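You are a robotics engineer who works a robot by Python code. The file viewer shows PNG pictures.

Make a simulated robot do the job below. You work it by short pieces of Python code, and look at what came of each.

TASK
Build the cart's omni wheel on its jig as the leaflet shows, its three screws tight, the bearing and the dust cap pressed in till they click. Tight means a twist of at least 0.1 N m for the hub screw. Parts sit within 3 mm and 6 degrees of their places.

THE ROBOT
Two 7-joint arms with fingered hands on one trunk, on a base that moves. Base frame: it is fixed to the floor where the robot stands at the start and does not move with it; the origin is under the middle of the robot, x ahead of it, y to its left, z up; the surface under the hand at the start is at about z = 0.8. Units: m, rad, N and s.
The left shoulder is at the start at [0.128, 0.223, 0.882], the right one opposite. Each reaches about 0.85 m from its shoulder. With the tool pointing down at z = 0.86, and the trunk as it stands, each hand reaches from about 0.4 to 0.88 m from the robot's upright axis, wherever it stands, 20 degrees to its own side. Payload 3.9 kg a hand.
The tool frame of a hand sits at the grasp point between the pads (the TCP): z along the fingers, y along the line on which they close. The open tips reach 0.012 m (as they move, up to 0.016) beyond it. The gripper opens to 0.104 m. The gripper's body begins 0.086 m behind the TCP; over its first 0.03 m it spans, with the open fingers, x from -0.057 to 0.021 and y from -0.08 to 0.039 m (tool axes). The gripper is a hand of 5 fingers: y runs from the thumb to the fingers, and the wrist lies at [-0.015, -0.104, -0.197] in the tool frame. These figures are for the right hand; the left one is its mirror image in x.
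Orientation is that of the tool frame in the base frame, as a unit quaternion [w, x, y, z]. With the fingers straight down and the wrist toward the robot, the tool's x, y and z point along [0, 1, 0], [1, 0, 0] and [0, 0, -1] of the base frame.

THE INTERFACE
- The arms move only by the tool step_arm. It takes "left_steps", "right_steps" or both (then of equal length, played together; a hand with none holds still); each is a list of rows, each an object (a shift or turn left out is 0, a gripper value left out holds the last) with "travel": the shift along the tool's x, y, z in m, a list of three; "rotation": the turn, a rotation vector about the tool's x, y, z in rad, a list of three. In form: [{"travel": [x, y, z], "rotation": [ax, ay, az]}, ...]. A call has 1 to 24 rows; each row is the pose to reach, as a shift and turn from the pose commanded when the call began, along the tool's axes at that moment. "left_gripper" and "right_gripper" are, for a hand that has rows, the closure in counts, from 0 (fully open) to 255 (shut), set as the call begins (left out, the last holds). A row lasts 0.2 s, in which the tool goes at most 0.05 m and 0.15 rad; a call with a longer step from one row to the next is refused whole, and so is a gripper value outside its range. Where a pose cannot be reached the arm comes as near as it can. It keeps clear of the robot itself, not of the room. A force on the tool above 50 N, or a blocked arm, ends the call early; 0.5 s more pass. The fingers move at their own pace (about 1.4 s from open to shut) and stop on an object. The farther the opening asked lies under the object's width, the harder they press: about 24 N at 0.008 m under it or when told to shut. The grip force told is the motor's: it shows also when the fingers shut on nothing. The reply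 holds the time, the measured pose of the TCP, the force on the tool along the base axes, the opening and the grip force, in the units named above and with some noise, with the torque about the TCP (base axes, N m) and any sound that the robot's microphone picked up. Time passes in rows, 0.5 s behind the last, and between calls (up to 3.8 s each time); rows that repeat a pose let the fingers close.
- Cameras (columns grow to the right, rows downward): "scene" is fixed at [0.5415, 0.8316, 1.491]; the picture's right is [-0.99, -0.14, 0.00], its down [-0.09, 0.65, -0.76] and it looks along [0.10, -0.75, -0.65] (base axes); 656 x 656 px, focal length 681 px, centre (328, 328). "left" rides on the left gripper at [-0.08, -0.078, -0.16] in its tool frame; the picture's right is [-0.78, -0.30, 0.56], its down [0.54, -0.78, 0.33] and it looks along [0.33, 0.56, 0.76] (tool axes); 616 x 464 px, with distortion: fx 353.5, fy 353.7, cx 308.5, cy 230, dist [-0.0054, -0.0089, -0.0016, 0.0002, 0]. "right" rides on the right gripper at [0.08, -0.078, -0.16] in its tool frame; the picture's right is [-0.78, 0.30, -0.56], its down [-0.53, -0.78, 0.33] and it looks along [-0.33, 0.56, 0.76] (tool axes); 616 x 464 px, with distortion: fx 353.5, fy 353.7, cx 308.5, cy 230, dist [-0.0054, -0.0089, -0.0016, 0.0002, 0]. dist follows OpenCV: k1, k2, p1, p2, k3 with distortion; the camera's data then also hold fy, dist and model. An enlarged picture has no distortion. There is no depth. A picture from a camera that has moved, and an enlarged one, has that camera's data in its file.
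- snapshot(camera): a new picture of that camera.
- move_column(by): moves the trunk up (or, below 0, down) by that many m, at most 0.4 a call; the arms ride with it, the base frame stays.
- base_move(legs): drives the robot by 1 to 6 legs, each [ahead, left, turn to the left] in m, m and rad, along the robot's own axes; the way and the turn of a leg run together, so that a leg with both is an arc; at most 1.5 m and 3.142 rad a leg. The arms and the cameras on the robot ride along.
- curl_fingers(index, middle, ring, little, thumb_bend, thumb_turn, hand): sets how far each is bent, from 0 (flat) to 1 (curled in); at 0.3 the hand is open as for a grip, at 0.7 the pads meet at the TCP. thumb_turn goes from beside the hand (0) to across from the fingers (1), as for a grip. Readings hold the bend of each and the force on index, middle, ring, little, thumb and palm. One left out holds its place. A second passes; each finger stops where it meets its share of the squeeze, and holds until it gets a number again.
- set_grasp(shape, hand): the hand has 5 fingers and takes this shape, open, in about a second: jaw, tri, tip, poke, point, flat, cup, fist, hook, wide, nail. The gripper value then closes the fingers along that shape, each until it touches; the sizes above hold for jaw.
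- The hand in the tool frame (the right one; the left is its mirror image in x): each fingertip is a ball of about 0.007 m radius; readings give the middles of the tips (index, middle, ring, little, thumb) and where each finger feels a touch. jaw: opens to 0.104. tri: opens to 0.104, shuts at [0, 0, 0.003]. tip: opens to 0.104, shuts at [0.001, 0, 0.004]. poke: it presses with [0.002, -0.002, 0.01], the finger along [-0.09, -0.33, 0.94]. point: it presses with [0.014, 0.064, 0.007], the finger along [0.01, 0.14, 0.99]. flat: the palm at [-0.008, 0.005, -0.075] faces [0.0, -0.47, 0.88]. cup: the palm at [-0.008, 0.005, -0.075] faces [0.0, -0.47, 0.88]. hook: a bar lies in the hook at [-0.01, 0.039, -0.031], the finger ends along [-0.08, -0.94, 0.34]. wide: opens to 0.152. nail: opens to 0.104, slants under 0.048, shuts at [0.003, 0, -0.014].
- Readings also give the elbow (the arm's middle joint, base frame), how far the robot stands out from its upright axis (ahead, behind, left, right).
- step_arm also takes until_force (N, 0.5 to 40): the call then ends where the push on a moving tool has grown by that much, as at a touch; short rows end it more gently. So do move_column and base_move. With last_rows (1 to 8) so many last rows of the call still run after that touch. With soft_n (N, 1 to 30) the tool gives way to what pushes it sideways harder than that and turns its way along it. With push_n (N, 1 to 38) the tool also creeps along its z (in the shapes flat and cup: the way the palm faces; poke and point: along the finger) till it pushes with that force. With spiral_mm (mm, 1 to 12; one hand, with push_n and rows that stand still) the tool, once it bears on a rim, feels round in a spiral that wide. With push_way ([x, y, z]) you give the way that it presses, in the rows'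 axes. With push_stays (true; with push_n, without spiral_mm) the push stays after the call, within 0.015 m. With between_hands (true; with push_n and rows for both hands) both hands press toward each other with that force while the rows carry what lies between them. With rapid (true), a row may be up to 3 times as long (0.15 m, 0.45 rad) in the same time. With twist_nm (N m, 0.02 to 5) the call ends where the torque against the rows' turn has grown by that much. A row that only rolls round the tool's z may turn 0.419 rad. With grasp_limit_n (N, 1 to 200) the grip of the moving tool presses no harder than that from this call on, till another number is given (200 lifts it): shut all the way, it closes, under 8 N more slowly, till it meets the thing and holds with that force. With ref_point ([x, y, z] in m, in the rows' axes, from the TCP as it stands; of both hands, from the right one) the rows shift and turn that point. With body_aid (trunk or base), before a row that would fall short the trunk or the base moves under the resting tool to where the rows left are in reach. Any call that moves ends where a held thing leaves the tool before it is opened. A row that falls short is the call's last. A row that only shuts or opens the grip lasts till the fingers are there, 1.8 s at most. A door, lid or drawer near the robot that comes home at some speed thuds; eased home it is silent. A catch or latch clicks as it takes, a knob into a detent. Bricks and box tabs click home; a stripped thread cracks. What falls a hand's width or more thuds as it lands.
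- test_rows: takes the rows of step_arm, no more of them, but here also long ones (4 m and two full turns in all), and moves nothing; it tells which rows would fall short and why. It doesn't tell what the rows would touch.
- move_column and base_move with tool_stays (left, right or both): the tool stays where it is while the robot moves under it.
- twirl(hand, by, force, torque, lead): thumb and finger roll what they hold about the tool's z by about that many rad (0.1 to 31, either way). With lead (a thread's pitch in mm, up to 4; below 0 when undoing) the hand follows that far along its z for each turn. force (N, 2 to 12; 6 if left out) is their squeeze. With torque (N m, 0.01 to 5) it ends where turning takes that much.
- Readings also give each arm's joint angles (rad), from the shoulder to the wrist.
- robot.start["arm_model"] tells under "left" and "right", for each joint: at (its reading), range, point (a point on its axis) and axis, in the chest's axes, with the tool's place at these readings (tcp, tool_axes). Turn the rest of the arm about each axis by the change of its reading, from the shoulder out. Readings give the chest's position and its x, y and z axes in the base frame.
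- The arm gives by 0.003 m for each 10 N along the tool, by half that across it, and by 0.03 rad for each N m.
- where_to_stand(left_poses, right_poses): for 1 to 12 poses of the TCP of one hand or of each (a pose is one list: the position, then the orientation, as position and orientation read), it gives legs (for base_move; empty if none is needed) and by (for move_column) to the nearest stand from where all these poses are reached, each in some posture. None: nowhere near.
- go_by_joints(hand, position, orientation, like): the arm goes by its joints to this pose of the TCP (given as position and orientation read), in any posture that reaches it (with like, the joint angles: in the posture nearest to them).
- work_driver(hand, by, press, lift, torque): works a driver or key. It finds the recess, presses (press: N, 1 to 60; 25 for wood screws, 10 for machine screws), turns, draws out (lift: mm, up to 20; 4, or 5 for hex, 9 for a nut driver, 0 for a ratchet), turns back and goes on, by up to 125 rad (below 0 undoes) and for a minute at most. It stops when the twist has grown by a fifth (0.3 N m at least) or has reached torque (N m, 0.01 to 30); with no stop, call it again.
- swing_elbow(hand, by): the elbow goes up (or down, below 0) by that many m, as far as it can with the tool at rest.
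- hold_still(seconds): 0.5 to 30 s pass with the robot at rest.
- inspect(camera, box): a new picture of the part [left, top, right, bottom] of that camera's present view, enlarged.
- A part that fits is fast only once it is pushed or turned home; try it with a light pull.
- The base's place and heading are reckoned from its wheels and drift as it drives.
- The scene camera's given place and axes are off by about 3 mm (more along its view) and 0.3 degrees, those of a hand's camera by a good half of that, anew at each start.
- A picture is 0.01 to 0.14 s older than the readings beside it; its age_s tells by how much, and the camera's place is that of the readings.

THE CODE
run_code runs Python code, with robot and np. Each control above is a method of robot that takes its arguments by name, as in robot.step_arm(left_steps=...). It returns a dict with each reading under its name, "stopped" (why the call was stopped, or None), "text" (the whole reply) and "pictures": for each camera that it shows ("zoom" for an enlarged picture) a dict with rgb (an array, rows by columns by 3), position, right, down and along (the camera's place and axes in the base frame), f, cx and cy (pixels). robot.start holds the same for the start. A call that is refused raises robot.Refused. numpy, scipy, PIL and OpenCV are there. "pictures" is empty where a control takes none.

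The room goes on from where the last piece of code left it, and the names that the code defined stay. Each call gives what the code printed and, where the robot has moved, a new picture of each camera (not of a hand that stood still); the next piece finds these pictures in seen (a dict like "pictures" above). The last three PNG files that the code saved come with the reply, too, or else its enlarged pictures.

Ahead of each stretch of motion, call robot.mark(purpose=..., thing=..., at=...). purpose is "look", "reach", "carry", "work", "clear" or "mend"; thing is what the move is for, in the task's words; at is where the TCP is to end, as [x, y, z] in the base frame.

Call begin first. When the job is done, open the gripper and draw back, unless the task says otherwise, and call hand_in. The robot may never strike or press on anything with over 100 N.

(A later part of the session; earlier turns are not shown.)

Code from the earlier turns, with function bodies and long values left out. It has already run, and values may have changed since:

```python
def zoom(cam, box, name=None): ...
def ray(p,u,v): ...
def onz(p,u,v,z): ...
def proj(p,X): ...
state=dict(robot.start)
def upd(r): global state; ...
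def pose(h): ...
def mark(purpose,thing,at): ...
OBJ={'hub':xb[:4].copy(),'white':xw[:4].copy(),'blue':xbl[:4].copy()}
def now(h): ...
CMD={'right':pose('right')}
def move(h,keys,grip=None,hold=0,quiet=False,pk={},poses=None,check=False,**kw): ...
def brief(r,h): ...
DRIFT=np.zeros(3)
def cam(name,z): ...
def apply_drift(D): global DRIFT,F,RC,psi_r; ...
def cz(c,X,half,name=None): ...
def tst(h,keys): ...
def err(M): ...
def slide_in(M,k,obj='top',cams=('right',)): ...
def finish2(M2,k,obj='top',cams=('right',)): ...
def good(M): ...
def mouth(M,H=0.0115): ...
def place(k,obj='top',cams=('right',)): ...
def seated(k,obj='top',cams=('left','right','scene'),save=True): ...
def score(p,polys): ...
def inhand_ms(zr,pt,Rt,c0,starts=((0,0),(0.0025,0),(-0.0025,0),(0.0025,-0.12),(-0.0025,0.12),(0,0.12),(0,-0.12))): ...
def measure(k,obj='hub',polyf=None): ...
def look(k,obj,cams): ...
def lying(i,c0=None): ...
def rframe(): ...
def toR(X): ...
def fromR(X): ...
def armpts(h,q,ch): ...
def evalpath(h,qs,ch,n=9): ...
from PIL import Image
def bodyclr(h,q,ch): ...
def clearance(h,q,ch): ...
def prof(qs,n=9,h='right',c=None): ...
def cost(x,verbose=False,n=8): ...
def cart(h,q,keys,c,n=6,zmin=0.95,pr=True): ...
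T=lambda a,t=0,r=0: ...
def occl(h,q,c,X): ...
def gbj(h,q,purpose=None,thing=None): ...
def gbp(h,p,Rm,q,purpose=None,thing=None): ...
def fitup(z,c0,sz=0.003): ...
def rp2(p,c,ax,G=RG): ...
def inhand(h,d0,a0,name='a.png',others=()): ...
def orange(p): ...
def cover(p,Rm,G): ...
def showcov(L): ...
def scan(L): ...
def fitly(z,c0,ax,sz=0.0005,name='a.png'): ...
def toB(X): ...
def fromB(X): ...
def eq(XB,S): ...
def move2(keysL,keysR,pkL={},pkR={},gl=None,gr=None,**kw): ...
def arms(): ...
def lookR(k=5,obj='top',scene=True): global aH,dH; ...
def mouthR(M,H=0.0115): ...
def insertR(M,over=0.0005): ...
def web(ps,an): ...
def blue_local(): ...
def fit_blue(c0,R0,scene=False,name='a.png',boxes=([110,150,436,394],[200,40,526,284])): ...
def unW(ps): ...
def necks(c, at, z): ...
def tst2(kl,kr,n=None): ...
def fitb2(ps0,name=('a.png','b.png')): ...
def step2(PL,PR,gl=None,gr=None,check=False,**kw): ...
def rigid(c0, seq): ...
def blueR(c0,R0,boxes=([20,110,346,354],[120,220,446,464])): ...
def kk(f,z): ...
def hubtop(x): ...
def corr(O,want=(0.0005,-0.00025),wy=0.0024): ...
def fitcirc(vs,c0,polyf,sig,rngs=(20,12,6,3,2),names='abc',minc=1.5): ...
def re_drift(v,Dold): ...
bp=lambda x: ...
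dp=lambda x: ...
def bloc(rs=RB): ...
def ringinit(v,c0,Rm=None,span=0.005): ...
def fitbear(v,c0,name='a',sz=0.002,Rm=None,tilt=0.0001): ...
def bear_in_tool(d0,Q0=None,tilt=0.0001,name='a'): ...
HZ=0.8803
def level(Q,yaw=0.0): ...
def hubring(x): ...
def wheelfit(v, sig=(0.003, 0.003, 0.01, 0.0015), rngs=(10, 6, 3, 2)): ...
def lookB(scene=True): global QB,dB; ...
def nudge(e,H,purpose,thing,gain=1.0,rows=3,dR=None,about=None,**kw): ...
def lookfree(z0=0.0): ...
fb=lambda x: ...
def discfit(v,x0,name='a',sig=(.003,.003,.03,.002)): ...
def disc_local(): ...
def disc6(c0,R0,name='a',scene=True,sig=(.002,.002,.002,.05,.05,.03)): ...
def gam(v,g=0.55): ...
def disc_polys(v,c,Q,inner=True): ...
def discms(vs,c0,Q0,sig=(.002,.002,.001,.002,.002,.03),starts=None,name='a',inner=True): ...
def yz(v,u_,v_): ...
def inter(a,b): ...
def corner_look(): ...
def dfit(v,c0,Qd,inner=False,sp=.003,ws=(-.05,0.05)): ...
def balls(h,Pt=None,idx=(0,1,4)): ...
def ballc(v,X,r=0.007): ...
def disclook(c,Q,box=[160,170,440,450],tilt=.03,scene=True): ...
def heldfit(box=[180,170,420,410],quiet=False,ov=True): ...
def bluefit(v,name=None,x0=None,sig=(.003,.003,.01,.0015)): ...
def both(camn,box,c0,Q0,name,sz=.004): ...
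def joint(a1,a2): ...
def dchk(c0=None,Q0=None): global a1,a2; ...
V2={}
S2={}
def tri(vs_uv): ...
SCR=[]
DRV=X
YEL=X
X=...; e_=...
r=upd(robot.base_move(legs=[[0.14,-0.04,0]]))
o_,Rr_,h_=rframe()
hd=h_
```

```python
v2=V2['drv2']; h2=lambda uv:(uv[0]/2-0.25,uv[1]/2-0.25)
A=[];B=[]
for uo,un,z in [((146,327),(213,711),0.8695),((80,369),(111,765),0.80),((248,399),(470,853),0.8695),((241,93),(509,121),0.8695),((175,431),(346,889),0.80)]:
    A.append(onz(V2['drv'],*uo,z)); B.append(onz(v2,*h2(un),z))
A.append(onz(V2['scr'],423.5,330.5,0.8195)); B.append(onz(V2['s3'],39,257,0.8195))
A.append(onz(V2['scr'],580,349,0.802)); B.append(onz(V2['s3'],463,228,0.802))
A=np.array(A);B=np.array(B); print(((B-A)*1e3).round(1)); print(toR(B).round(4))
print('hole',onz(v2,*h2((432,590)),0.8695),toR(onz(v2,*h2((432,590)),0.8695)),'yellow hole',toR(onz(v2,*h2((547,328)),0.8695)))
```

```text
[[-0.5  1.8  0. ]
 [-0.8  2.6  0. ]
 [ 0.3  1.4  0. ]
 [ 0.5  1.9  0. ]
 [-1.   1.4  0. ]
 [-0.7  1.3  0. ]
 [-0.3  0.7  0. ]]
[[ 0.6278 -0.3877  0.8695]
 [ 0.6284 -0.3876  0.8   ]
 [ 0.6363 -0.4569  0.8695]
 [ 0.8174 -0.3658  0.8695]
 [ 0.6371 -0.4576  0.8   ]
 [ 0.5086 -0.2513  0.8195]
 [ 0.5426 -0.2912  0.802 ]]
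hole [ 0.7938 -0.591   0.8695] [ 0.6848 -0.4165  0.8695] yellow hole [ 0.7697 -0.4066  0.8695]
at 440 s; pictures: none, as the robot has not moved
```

```python
dD=np.array([-0.0004,0.0015,0]); apply_drift(DRIFT+dD)
SCR=[X+dD for X in SCR]; DRV=DRV+dD; YEL=YEL+dD
for k in S2: S2[k]['position']=S2[k]['position']+dD
Pd=[]
for a_,b_ in [((487,570),(373,310)),((665,477),(372,152)),((772,550),(396,136)),((583,632),(396,291))]:
    X,e_=tri([(v2,h2(a_)),(S2['drv'],b_)]); Pd.append(X); print(toR(X),e_)
Pd=np.array(Pd); w=(Pd[0]+Pd[1]-Pd[2]-Pd[3])/2; u=(Pd[1]+Pd[2]-Pd[0]-Pd[3])/2
print('width',np.linalg.norm(w),'dir',w@Rr_,'len',np.linalg.norm(u),'up',u@Rr_/np.linalg.norm(u),'centre',toR(Pd.mean(0)),'yaw',np.degrees(np.arctan2(-(w@Rr_)[0],(w@Rr_)[1])))
print('top',toR(DRV),'yellow',toR(YEL),'tcp',toR(pose('right')[0]),OBJ['hub'],toR(np.r_[OBJ['hub'][:2],HZ]))
```

```text
[ 0.6621 -0.4074  0.9304] [0.58, 0.58]
[ 0.6613 -0.4074  0.9958] [0.29, 0.29]
[ 0.6645 -0.4333  0.9943] [1.07, 1.07]
[ 0.6649 -0.4332  0.9294] [0.99, 0.99]
width 0.026071218557979094 dir [-0.003   0.0259  0.0012] len 0.06514426816900468 up [-0.0087 -0.0005  1.    ] centre [ 0.6632 -0.4203  0.9625] yaw 6.606403212754571
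top [ 0.6825 -0.417   1.0257] yellow [ 0.7708 -0.4063  0.9955] tcp [ 0.5727 -0.3837  1.0692] [0.6452 0.0305 0.2025 0.8341] [0.3465 0.1257 0.8803]
at 440 s; pictures: none, as the robot has not moved
```

```python
G=fromR((0.683,-0.4168,0.971)); Rg=T(7)
keys=[(fromR((0.678,-0.415,1.062)),Rg),(np.r_[G[:2],1.03],Rg),(G,Rg)]
mark('reach','power driver',G)
r=move('right',keys,grip=75,check=True,pk=dict(vmax=0.025,blend=0.012))
print(state['right_fingertips']); arms()
pt,Rt=now('right'); print(toR(pt))
v=cam('right',zoom('right',[150,120,490,375])); Image.fromarray(gam(v)['rgb']).resize((1000,750),Image.LANCZOS).save('a.png')
Image.fromarray(gam(cam('scene',zoom('scene',[250,0,380,130])))['rgb']).save('b.png')
```

```text
t=443.0 stop= p=[ 0.7909 -0.5908  0.9706] F=[0.1, 0.5, 1.0] T=[0.01, -0.03, 0.0] w=0.0738 gf=0.0 ff=[0.0, 0.0, 0.1, 0.0, 0.0, 0.0]
   | stops so far: 1
[[0.0063, 0.044, 0.004], [-0.0105, 0.044, 0.0039], [-0.0277, 0.0445, -0.0001], [-0.0428, 0.0444, -0.0131], [0.0, -0.0453, 0.0032]]
left q [0.747, 1.258, -0.511, 1.536, 0.836, -1.03, 0.66] elbow B [0.255 0.348 1.053] tcp B [0.69  0.38  0.919]
right q [1.379, 0.684, -0.668, 0.887, 0.998, -1.309, -0.145] elbow B [ 0.434 -0.604  1.069] tcp B [ 0.821 -0.6    0.971]
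[ 0.6828 -0.4175  0.9715]
at 443 s; pictures: scene, right, a.png, b.png
```

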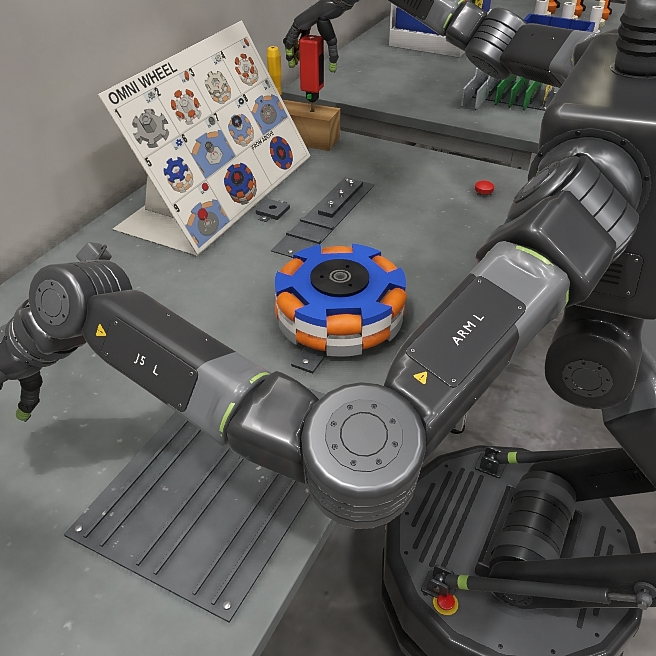

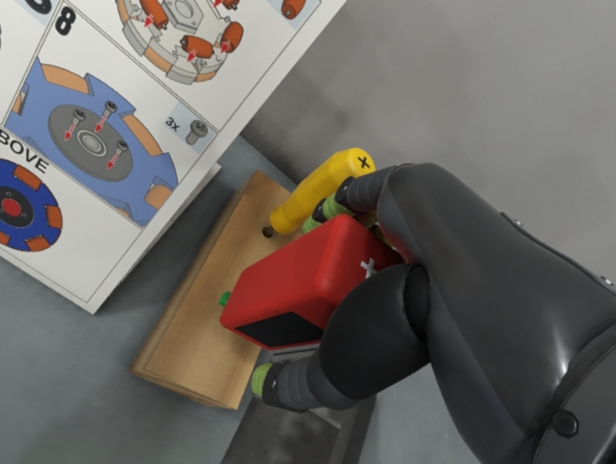

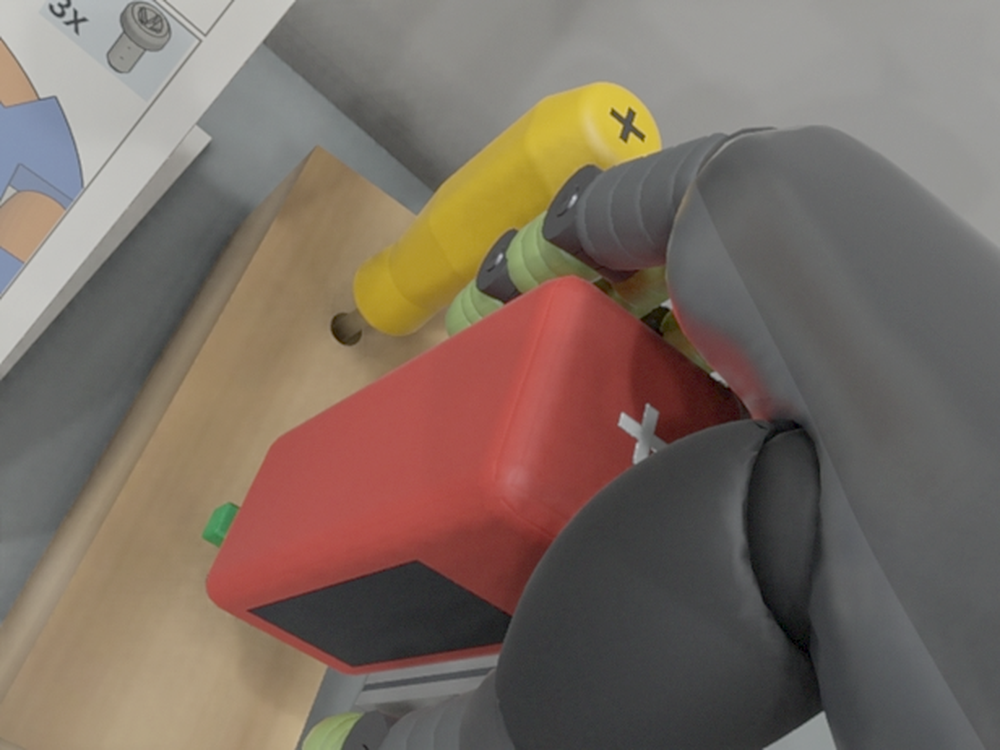

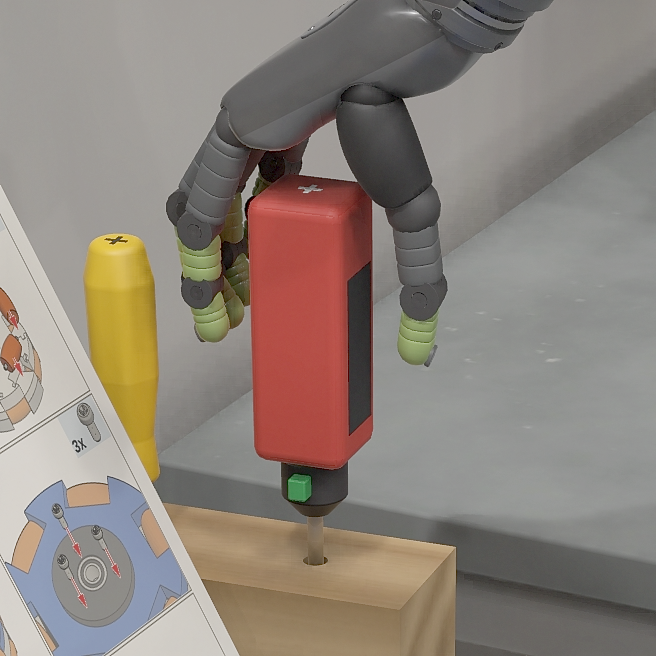

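```python
k=616/1000; hk=lambda uv:(uv[0]*k,uv[1]*k)
vsd=cam('scene',zoom('scene',[250,0,380,130]))
for a_,b_ in [((247,610),(348,435)),((416,561),(347,280)),((353,668),(371,414)),((645,432),(310,189))]:
    X,e_=tri([(v,hk(a_)),(vsd,b_)]); print(toR(X),'tool',Rt.T@(X-pt),e_)
```

```text
[ 0.6618 -0.4063  0.9312] tool [ 0.0137 -0.0196  0.0402] [0.81, 0.81]
[ 0.6616 -0.4067  0.9952] tool [ 0.0131 -0.0197 -0.0238] [0.77, 0.77]
[ 0.6646 -0.4326  0.9307] tool [-0.0127 -0.0199  0.0409] [0.93, 0.93]
[ 0.684  -0.4167  1.0258] tool [ 0.0005  0.0013 -0.0542] [1.45, 1.45]
at 443 s; pictures: 1529_zoom.png
```

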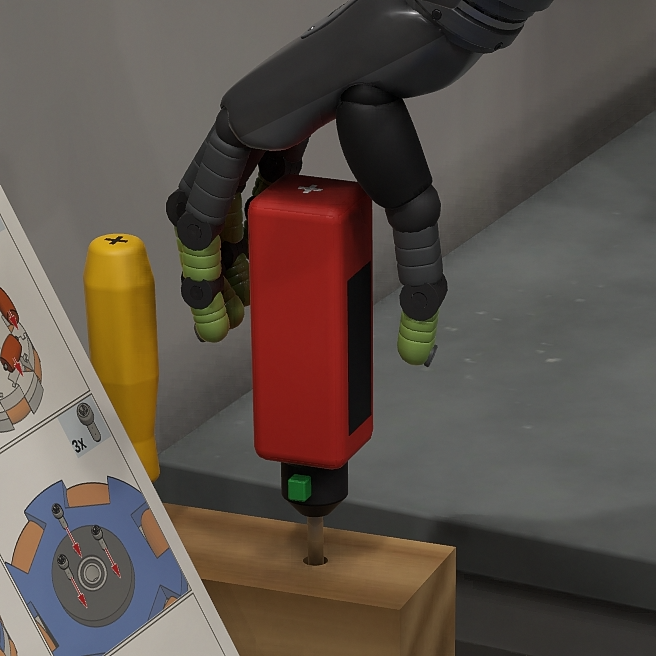

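```python
p0,R0=CMD['right']; t=p0+[0,0,0.004]
mark('reach','power driver',t)
r=move('right',None,poses=[(t,R0)]*6,grip=255,grasp_limit_n=200)
print(state['right_fingertips'],state['right_touch'])
pt,Rt=now('right')
v=cam('right',zoom('right',[150,120,490,375])); Image.fromarray(gam(v)['rgb']).resize((1000,750),Image.LANCZOS).save('a.png')
vsd=cam('scene',zoom('scene',[250,0,380,130])); Image.fromarray(gam(vsd)['rgb']).save('b.png')
```

```text
t=444.7 stop= p=[ 0.7907 -0.5895  0.9754] F=[0.6, -0.3, -0.6] T=[0.01, -0.06, 0.0] w=0.0367 gf=23.5 ff=[4.9, 2.5, 0.0, 0.0, 7.4, 0.0]
   | right_mean force: [0.18, 0.0, 0.19]
   | right_touch: [[0.0056, 0.0212, 0.004], [-0.0107, 0.0203, 0.0037], -, -, [-0.0004, -0.0217, 0.0022]]
   | stops so far: 1
[[0.0065, 0.0258, 0.0045], [-0.0111, 0.0261, 0.0041], [-0.0267, 0.0201, 0.0001], [-0.0434, 0.0212, -0.0123], [0.0005, -0.0272, 0.003]] [[0.0056, 0.0212, 0.004], [-0.0107, 0.0203, 0.0037], None, None, [-0.0004, -0.0217, 0.0022]]
at 445 s; pictures: scene, right, a.png, b.png
```

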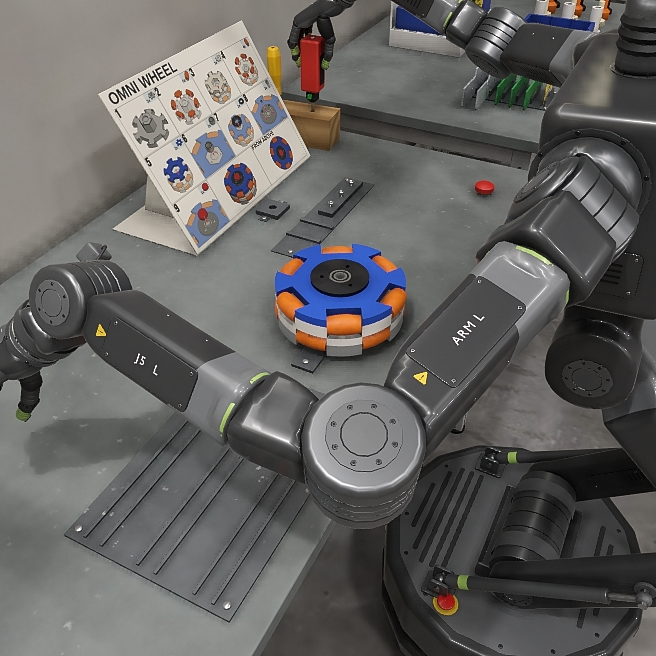

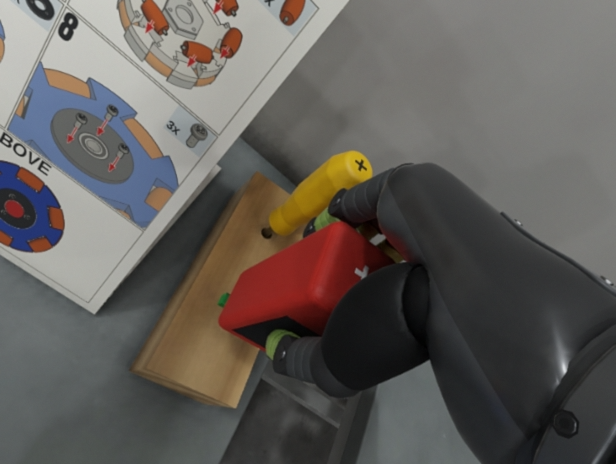

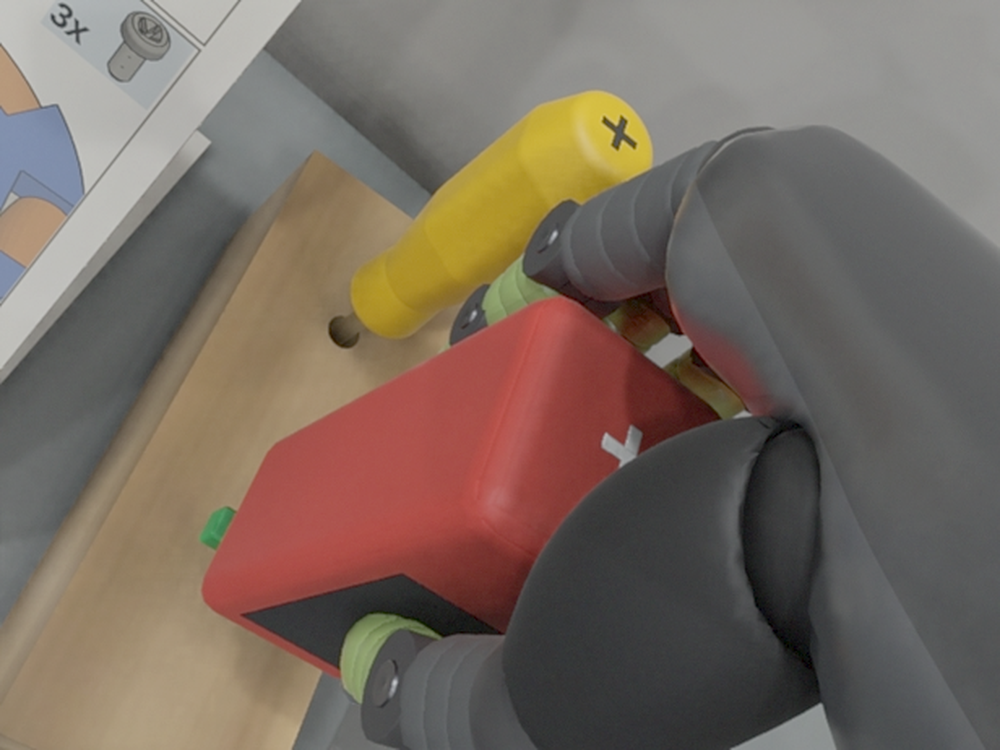

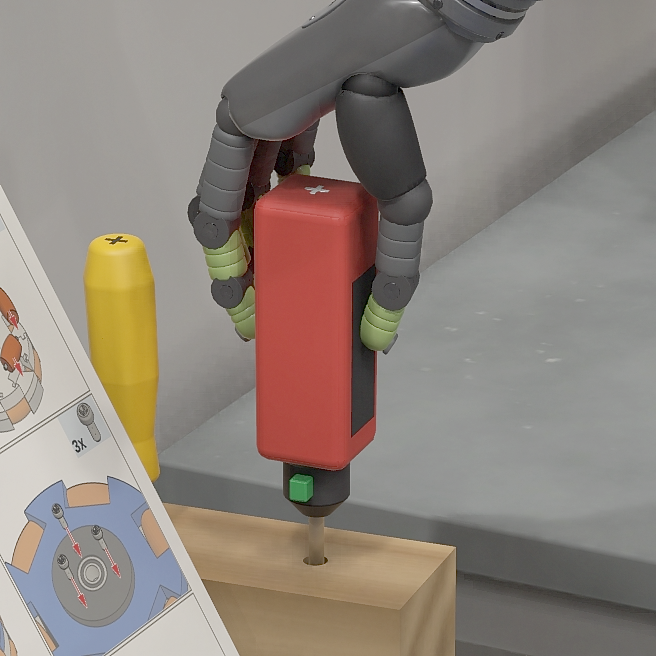

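```python
p0,R0=CMD['right']; DRVGRIP=(p0.copy(),R0.copy(),pt.copy(),Rt.copy())
mark('carry','power driver',p0+[0,0,0.062])
r=move('right',None,poses=[(p0+[0,0,z],R0) for z in (0,0.002,0.008,0.018,0.031,0.044,0.055,0.062,0.062,0.062)],check=True)
print(state['right_fingertips'],state['right_touch'])
pt,Rt=now('right')
v=cam('right',zoom('right',[150,120,490,375])); Image.fromarray(gam(v)['rgb']).resize((1000,750),Image.LANCZOS).save('a.png')
vsd=cam('scene',zoom('scene',[250,0,380,130])); Image.fromarray(gam(vsd)['rgb']).save('b.png')
```

```text
t=446.8 stop= p=[ 0.7907 -0.5917  1.0383] F=[0.4, -0.4, -2.7] T=[-0.02, 0.02, 0.01] w=0.0316 gf=24.1 ff=[12.9, 8.4, 0.1, 0.1, 21.4, 0.0]
   | right_mean force: [0.07, 0.08, -2.68]
   | right_touch: [[0.0064, 0.0204, 0.0039], [-0.0099, 0.0214, 0.0038], -, -, [-0.0001, -0.0211, 0.0027]]
   | stops so far: 1
[[0.0071, 0.0255, 0.0044], [-0.0104, 0.0245, 0.0039], [-0.0262, 0.0178, 0.0006], [-0.0425, 0.0201, -0.0124], [-0.0004, -0.025, 0.0032]] [[0.0064, 0.0204, 0.0039], [-0.0099, 0.0214, 0.0038], None, None, [-0.0001, -0.0211, 0.0027]]
at 447 s; pictures: scene, right, a.png, b.png
```

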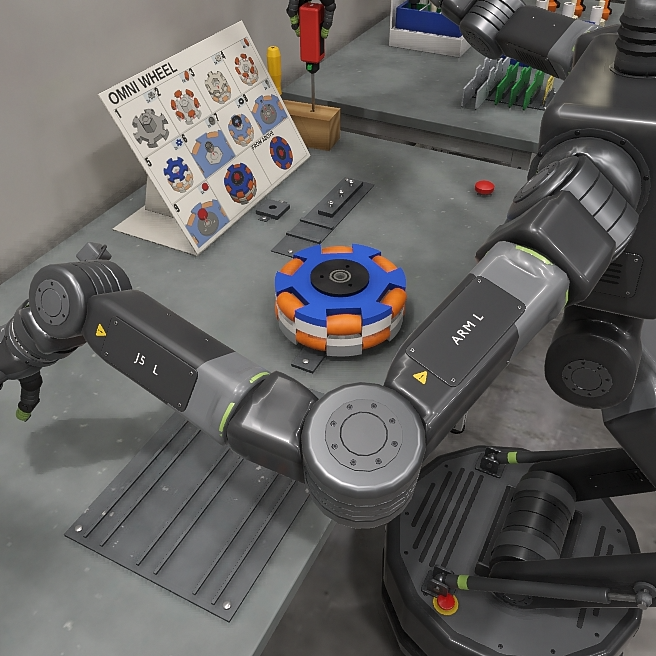

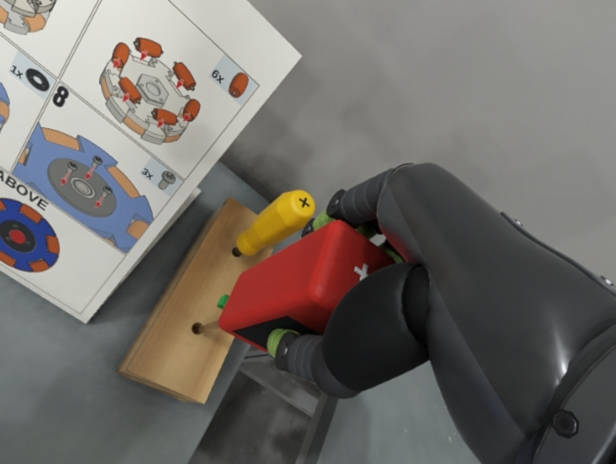

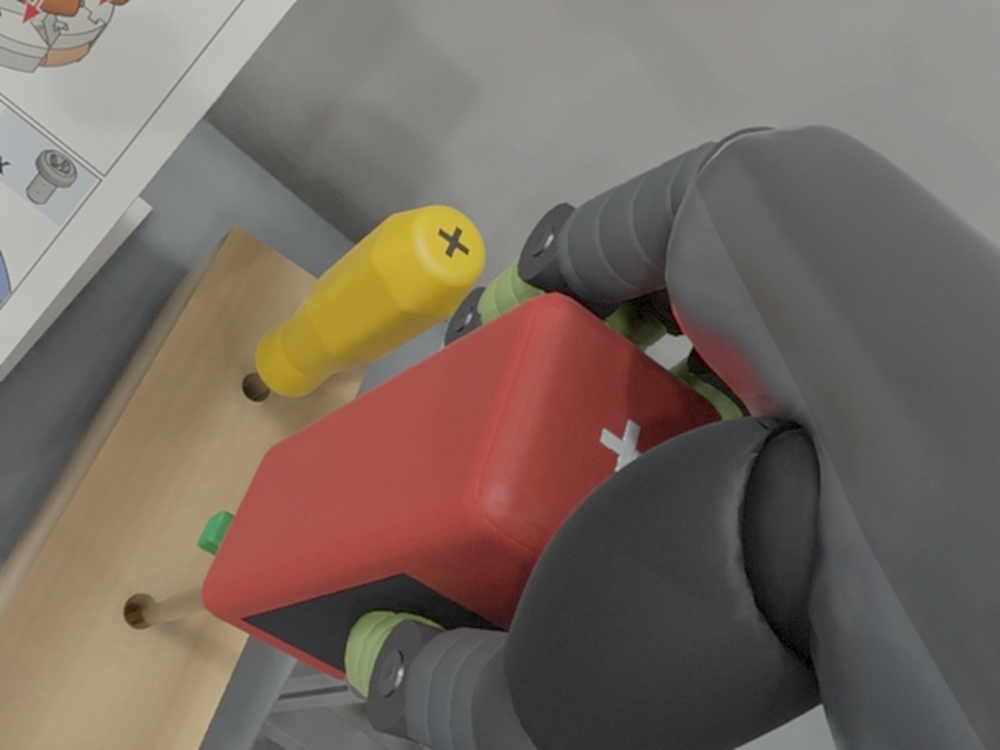

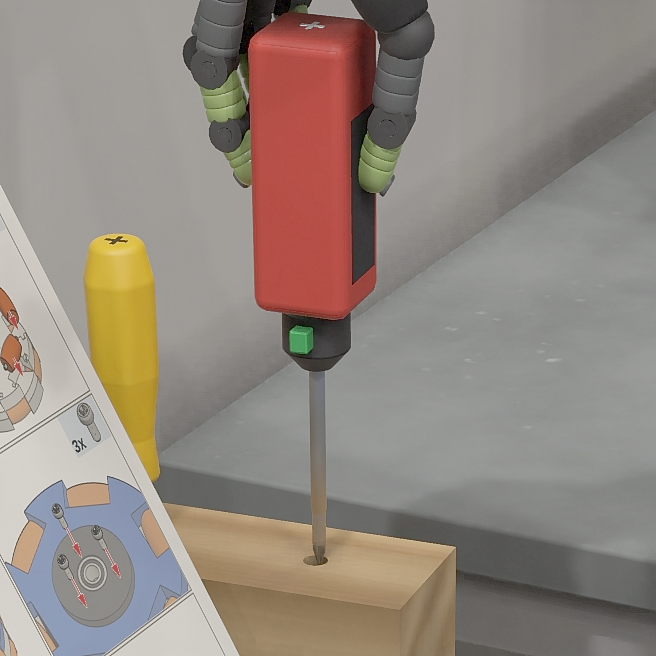

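```python
TIP=np.array([0.0005,-0.0005,0.171])
p0,R0=CMD['right']; Rs=T(12)
P1=SCR[2]+[0,0,0.016]-Rs@TIP
keys=[(p0+[0,0,0.022],R0),(np.r_[(p0*0.45+P1*0.55)[:2],1.058],T(10)),(P1+[0,0,0.02],Rs),(P1,Rs)]
mark('carry','power driver',P1)
r=move('right',keys,check=True,pk=dict(vmax=0.03,blend=0.012),hold=0)
pt,Rt=now('right'); tipw=pt+Rt@TIP
vr=cz('right',tipw+[0,0,-0.002],45); Image.fromarray(gam(vr)['rgb']).save('a.png')
vs=cz('scene',tipw+[0,0,0.005],28); Image.fromarray(gam(vs)['rgb']).save('b.png')
vs2=cz('scene',tipw+[0,0,0.11],75); Image.fromarray(gam(vs2)['rgb']).save('c.png'); arms()
```

```text
t=449.4 stop= p=[ 0.6785 -0.3776  1.0048] F=[-0.4, 0.6, -3.4] T=[-0.01, 0.0, -0.01] w=0.0314 gf=24.8 ff=[13.3, 8.3, 0.1, 0.0, 21.6, 0.0]
   | right_touch: [[0.0075, 0.0217, 0.0044], [-0.0103, 0.021, 0.004], -, -, [0.0006, -0.0207, 0.0023]]
   | stops so far: 1
left q [0.749, 1.257, -0.511, 1.536, 0.836, -1.031, 0.658] elbow B [0.256 0.346 1.047] tcp B [0.691 0.38  0.919]
right q [1.162, 0.901, -0.649, 1.965, 1.073, -1.623, 0.557] elbow B [ 0.37  -0.656  1.036] tcp B [ 0.646 -0.435  1.005]
at 449 s; pictures: scene, right, a.png, b.png, c.png
```

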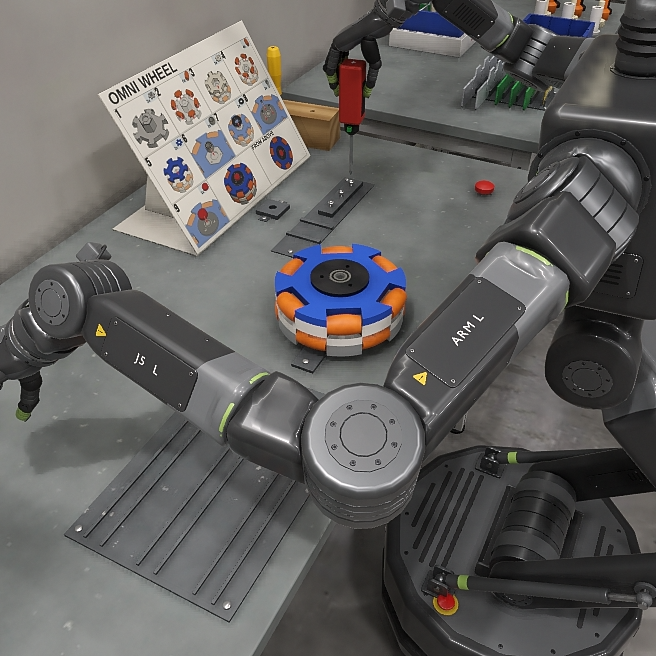

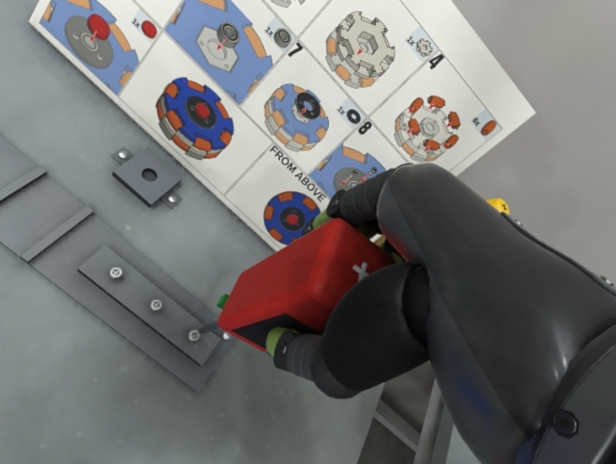

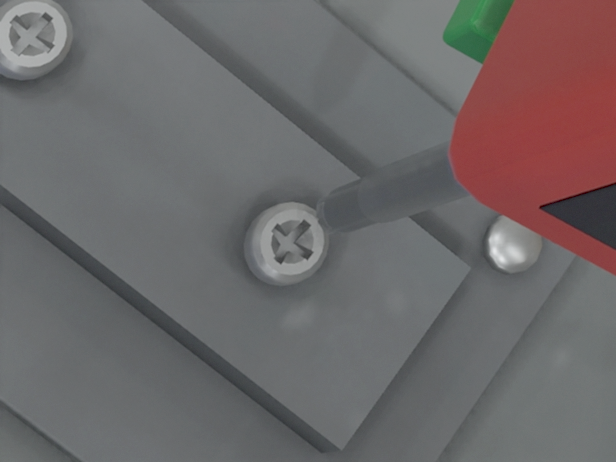

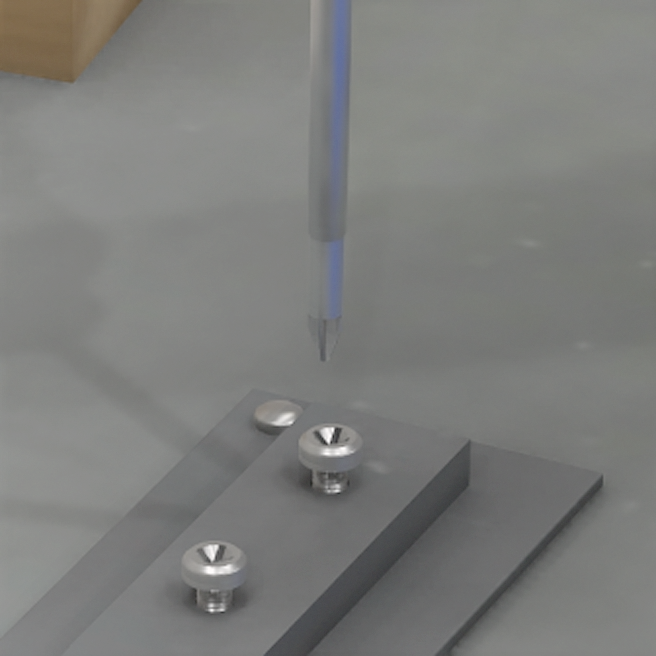

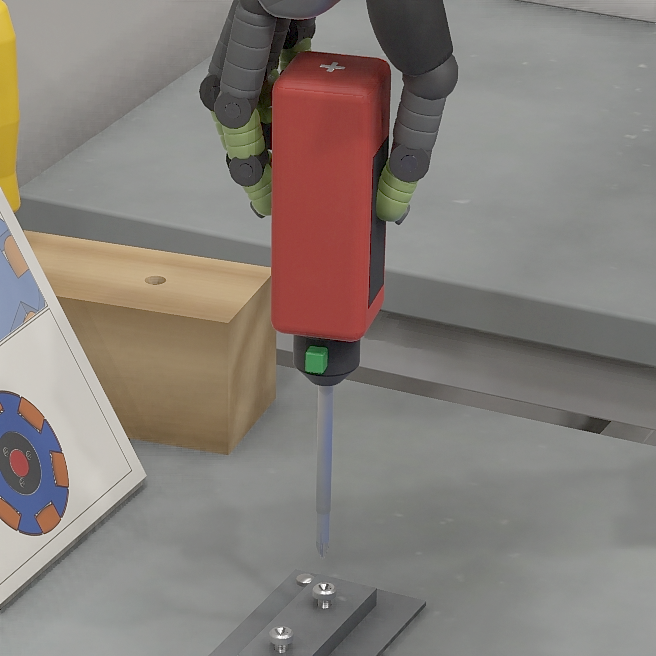

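```python
tp,e1=tri([(vr,(321,213)),(vs,(323,361))]); sc,e2=tri([(vr,(291.5,239)),(vs,(330,436))])
print('tip',tp,e1,'tool',Rt.T@(tp-pt),'screw',sc,e2,'prior',SCR[2],'tip-screw',(tp-sc)*1e3)
vt=cam('right',zoom('right',[330,245,394,293],'a.png'))
print(Rt)
```

```text
tip [ 0.6804 -0.3755  0.8349] [0.39, 0.39] tool [0.0014 0.0012 0.1702] screw [ 0.679  -0.3768  0.8202] [0.33, 0.33] prior [ 0.6791 -0.3782  0.8193] tip-screw [ 1.3899  1.2217 14.6972]
[[ 0.1191  0.9929  0.0029]
 [ 0.9929 -0.1191 -0.0001]
 [ 0.0003  0.0029 -1.    ]]
at 449 s; pictures: a.png
```

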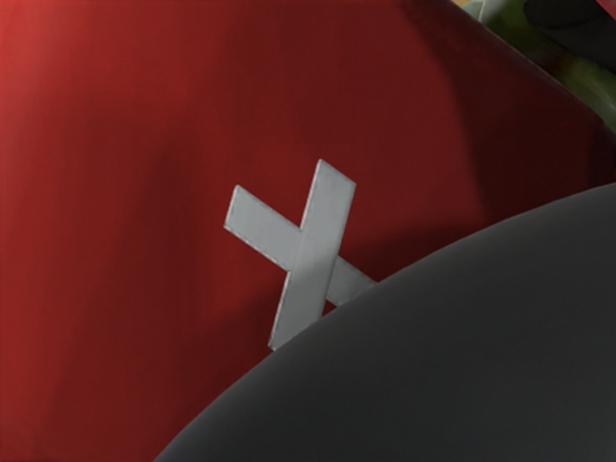

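```python
tc,e3=tri([(vt,(314,264)),(vs2,(332,67))]); print(tc,e3,Rt.T@(tc-pt)); ax=(tp-tc)/np.linalg.norm(tp-tc); print('axis',ax,'len',np.linalg.norm(tp-tc),'in tool',Rt.T@ax)
TIP=Rt.T@(tp-pt); DLEN=np.linalg.norm(tp-tc)
e=tp-sc; p0,R0=CMD['right']; t=p0-e+[0,0,0.0055]
mark('reach','screw',t)
r=move('right',None,poses=[(np.r_[t[:2],p0[2]-0.005],R0),(t,R0)])
def tiplook(X,hr=40,hs=24):
    global vr,vs,pt,Rt
    pt,Rt=now('right')
    vr=cz('right',X,hr); vs=cz('scene',X,hs)
    Image.fromarray(gam(vr)['rgb']).save('a.png'); Image.fromarray(gam(vs)['rgb']).save('b.png')
    tw=pt+Rt@TIP; print('tip predicted',tw,proj(vr,tw),proj(vs,tw))
tiplook(sc)
```

```text
[ 0.6804 -0.3772  1.0547] [0.18, 0.18] [-0.0002  0.002  -0.0496]
axis [ 0.0001  0.0075 -1.    ] len 0.2197629923541801 in tool [ 0.0072 -0.0037  1.    ]
t=450.2 stop= p=[ 0.6791 -0.3793  0.9968] F=[0.5, 0.2, -3.1] T=[0.01, 0.03, 0.06] w=0.0313 gf=23.3 ff=[13.1, 7.9, 0.0, 0.1, 21.0, 0.1]
   | right_touch: [[0.0052, 0.0204, 0.0038], [-0.0108, 0.0201, 0.004], -, -, [0.0001, -0.0213, 0.0037]]
   | stops so far: 1
tip predicted [ 0.6804 -0.3785  0.8264] [[343.6181 221.9746]] [[321.2039 286.2974]]
at 450 s; pictures: scene, right, a.png, b.png
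```

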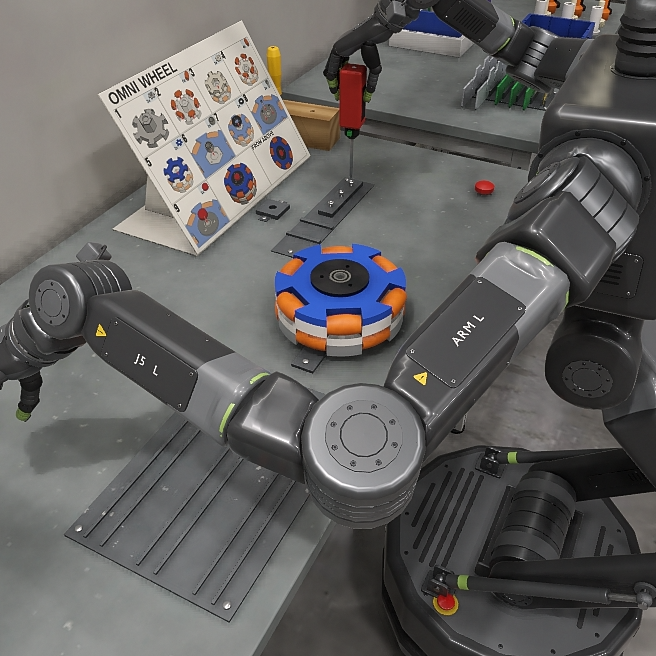

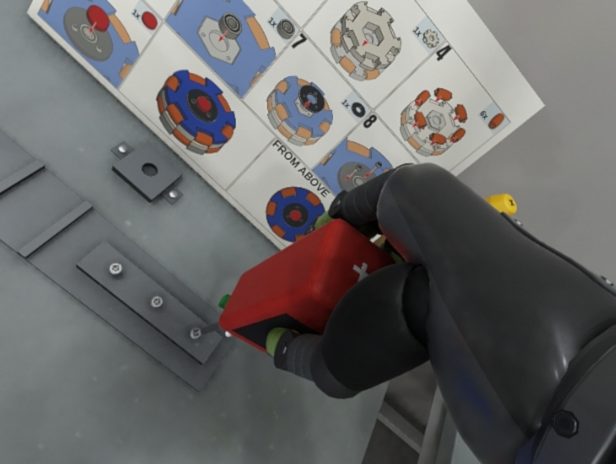

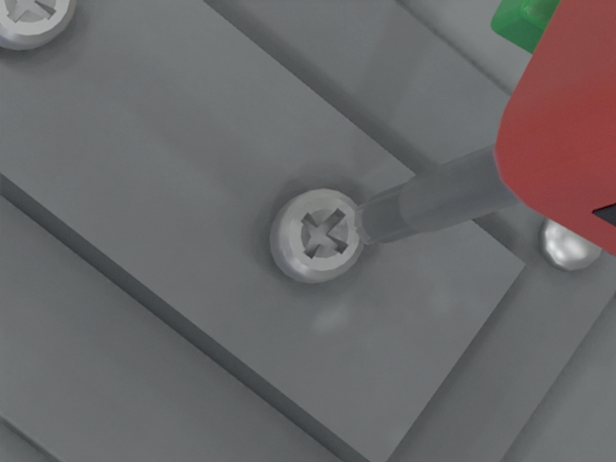

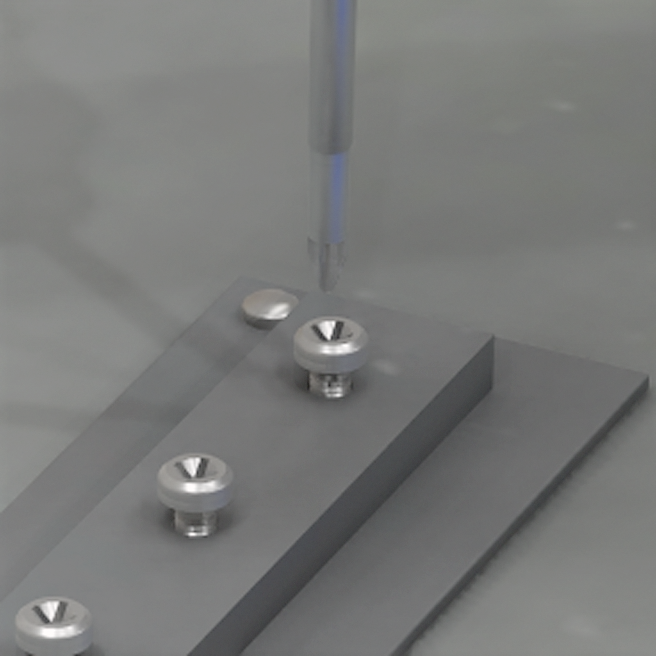

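```python
def rel(tr,ts,sr,ss):
    tp,e1=tri([(vr,tr),(vs,ts)]); sc,e2=tri([(vr,sr),(vs,ss)]); print('tip',tp,e1,'tool',Rt.T@(tp-pt),'target',sc,e2,'tip-target mm',(tp-sc)*1e3); return tp,sc
tp,sc=rel((354,223),(327,291),(323,231),(331,330))
```

```text
tip [ 0.6803 -0.3801  0.8249] [0.63, 0.63] tool [-0.0002  0.0013  0.1716] target [ 0.6794 -0.3782  0.8197] [0.6, 0.6] tip-target mm [ 0.962  -1.867   5.2769]
at 450 s; pictures: none, as the robot has not moved
```

```python
TIP=np.array([0.0006,0.0012,0.171])
p0,R0=CMD['right']; t=p0+[-0.0006,0.0013,0]
mark('reach','screw',t)
r=move('right',None,poses=[(t,R0)]); pt,Rt=now('right'); print(pt+Rt@TIP-sc)
mark('work','screw',t+[0,0,0.012])
r=upd(robot.work_driver(hand='right',by=1.0,press=6,lift=20)); brief(r,'right'); CMD['right']=pose('right')
tiplook(sc+[0,0,0.008],45,28)
```

```text
t=450.7 stop= p=[ 0.6771 -0.3778  0.9965] F=[-0.5, -0.7, -3.0] T=[0.03, 0.01, -0.01] w=0.0313 gf=23.6 ff=[13.0, 8.0, 0.0, 0.0, 21.0, 0.0]
   | right_touch: [[0.0049, 0.0212, 0.0037], [-0.0098, 0.0211, 0.0043], -, -, [0.0003, -0.0205, 0.0026]]
   | stops so far: 1
[0.0003 0.0008 0.0066]
t=544.5 stop=the bit has found no recess p=[ 0.6733 -0.377   0.9905] F=[-0.2, 0.1, -2.6] T=[-0.03, -0.01, 0.01] w=0.0308 gf=24.1 ff=[12.9, 7.7, 0.0, 0.0, 20.5, 0.1]
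   | right_touch: [[0.0058, 0.0218, 0.0047], [-0.0113, 0.021, 0.0047], -, -, [0.0005, -0.02, 0.0026]]
   | stops so far: 1
   | turned: 0.0
tip predicted [ 0.6749 -0.3808  0.8191] [[329.2193 249.3587]] [[355.0309 373.1306]]
at 545 s; pictures: scene, right, a.png, b.png
```

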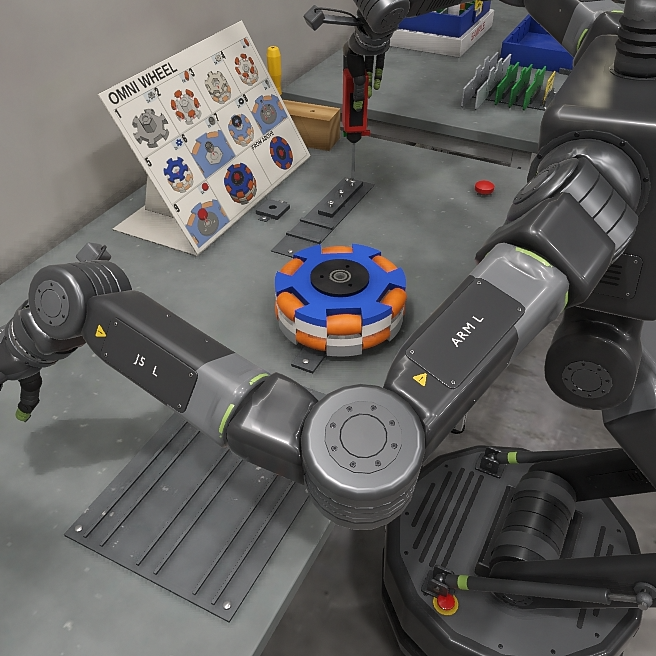

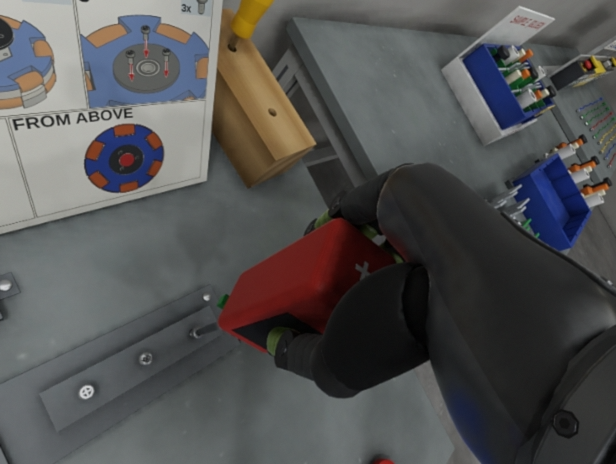

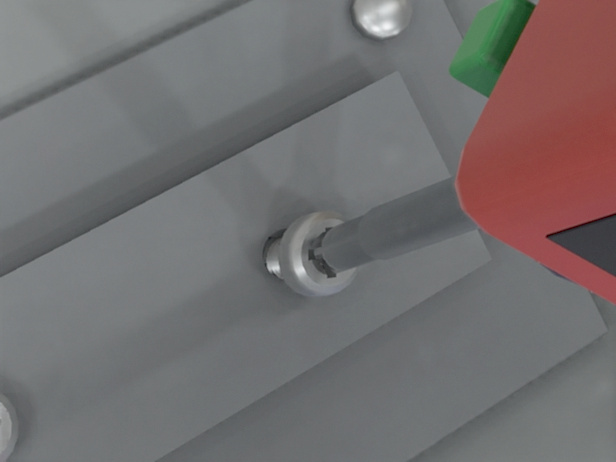

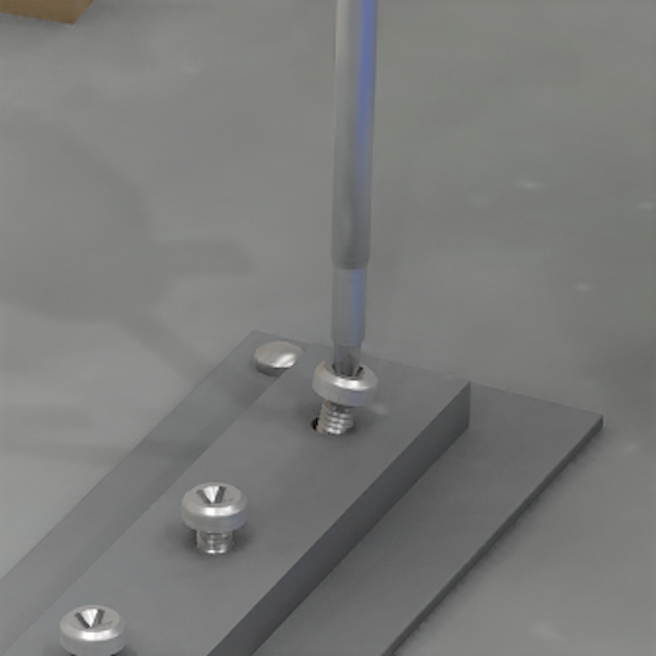

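```python
print(r['text'][-900:])
print(Rt, np.degrees(np.arctan2(Rt[1,1],Rt[0,1])-hd)); arms()
tiplook(sc+[-0.002,-0.001,0.0],24,12)
vs2=cz('scene',pt+Rt@[0,0,0.06],80); Image.fromarray(gam(vs2)['rgb']).save('c.png')
```

```text
-2.6]
right_torque: [-0.03, -0.01, 0.01]
right_grip_width: 0.0308
right_finger_force: 24.1
right_shape: jaw
right_bend: [0.55, 0.55, 0.62, 0.62, 0.56, 1.0]
right_finger forces: [12.9, 7.7, 0.0, 0.0, 20.5, 0.1]
right_fingertips: [[0.0054, 0.026, 0.0044], [-0.011, 0.0259, 0.0053], [-0.0262, 0.0178, 0.0006], [-0.0425, 0.0201, -0.0124], [0.0003, -0.0253, 0.0025]]
right_touch: [[0.0058, 0.0218, 0.0047], [-0.0113, 0.021, 0.0047], -, -, [0.0005, -0.02, 0.0026]]
right_joint angles: [1.943, 0.777, -1.731, 1.913, 1.183, -1.838, 1.984]
right_elbow: [0.4003, -0.4781, 1.1908]
trunk travel left (down, up): [-0.241, 0.15]
robot x, y, heading: [0.2766, 0.0213, -0.323]
stands out: [0.593, 0.397, 0.622, 0.506]
chest position: [0.277, 0.0246, 1.1262]
chest axes: [[0.9443, -0.3183, -0.0839], [0.3194, 0.9476, -0.001], [0.0798, -0.0258, 0.9965]]
stops so far: 1
turned: 0.0
stopped: the bit has found no recess
[[ 0.9546  0.298   0.0032]
 [ 0.298  -0.9545 -0.0128]
 [-0.0007  0.0132 -0.9999]] -54.15645578520047
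left q [0.75, 1.258, -0.51, 1.538, 0.838, -1.033, 0.658] elbow B [0.253 0.345 1.046] tcp B [0.69  0.38  0.919]
right q [1.943, 0.777, -1.731, 1.913, 1.183, -1.838, 1.984] elbow B [ 0.415 -0.619  1.191] tcp B [ 0.641 -0.436  0.99 ]
tip predicted [ 0.6749 -0.3808  0.8191] [[347.2602 241.5517]] [[364.8809 341.5854]]
at 545 s; pictures: a.png, b.png, c.png
```

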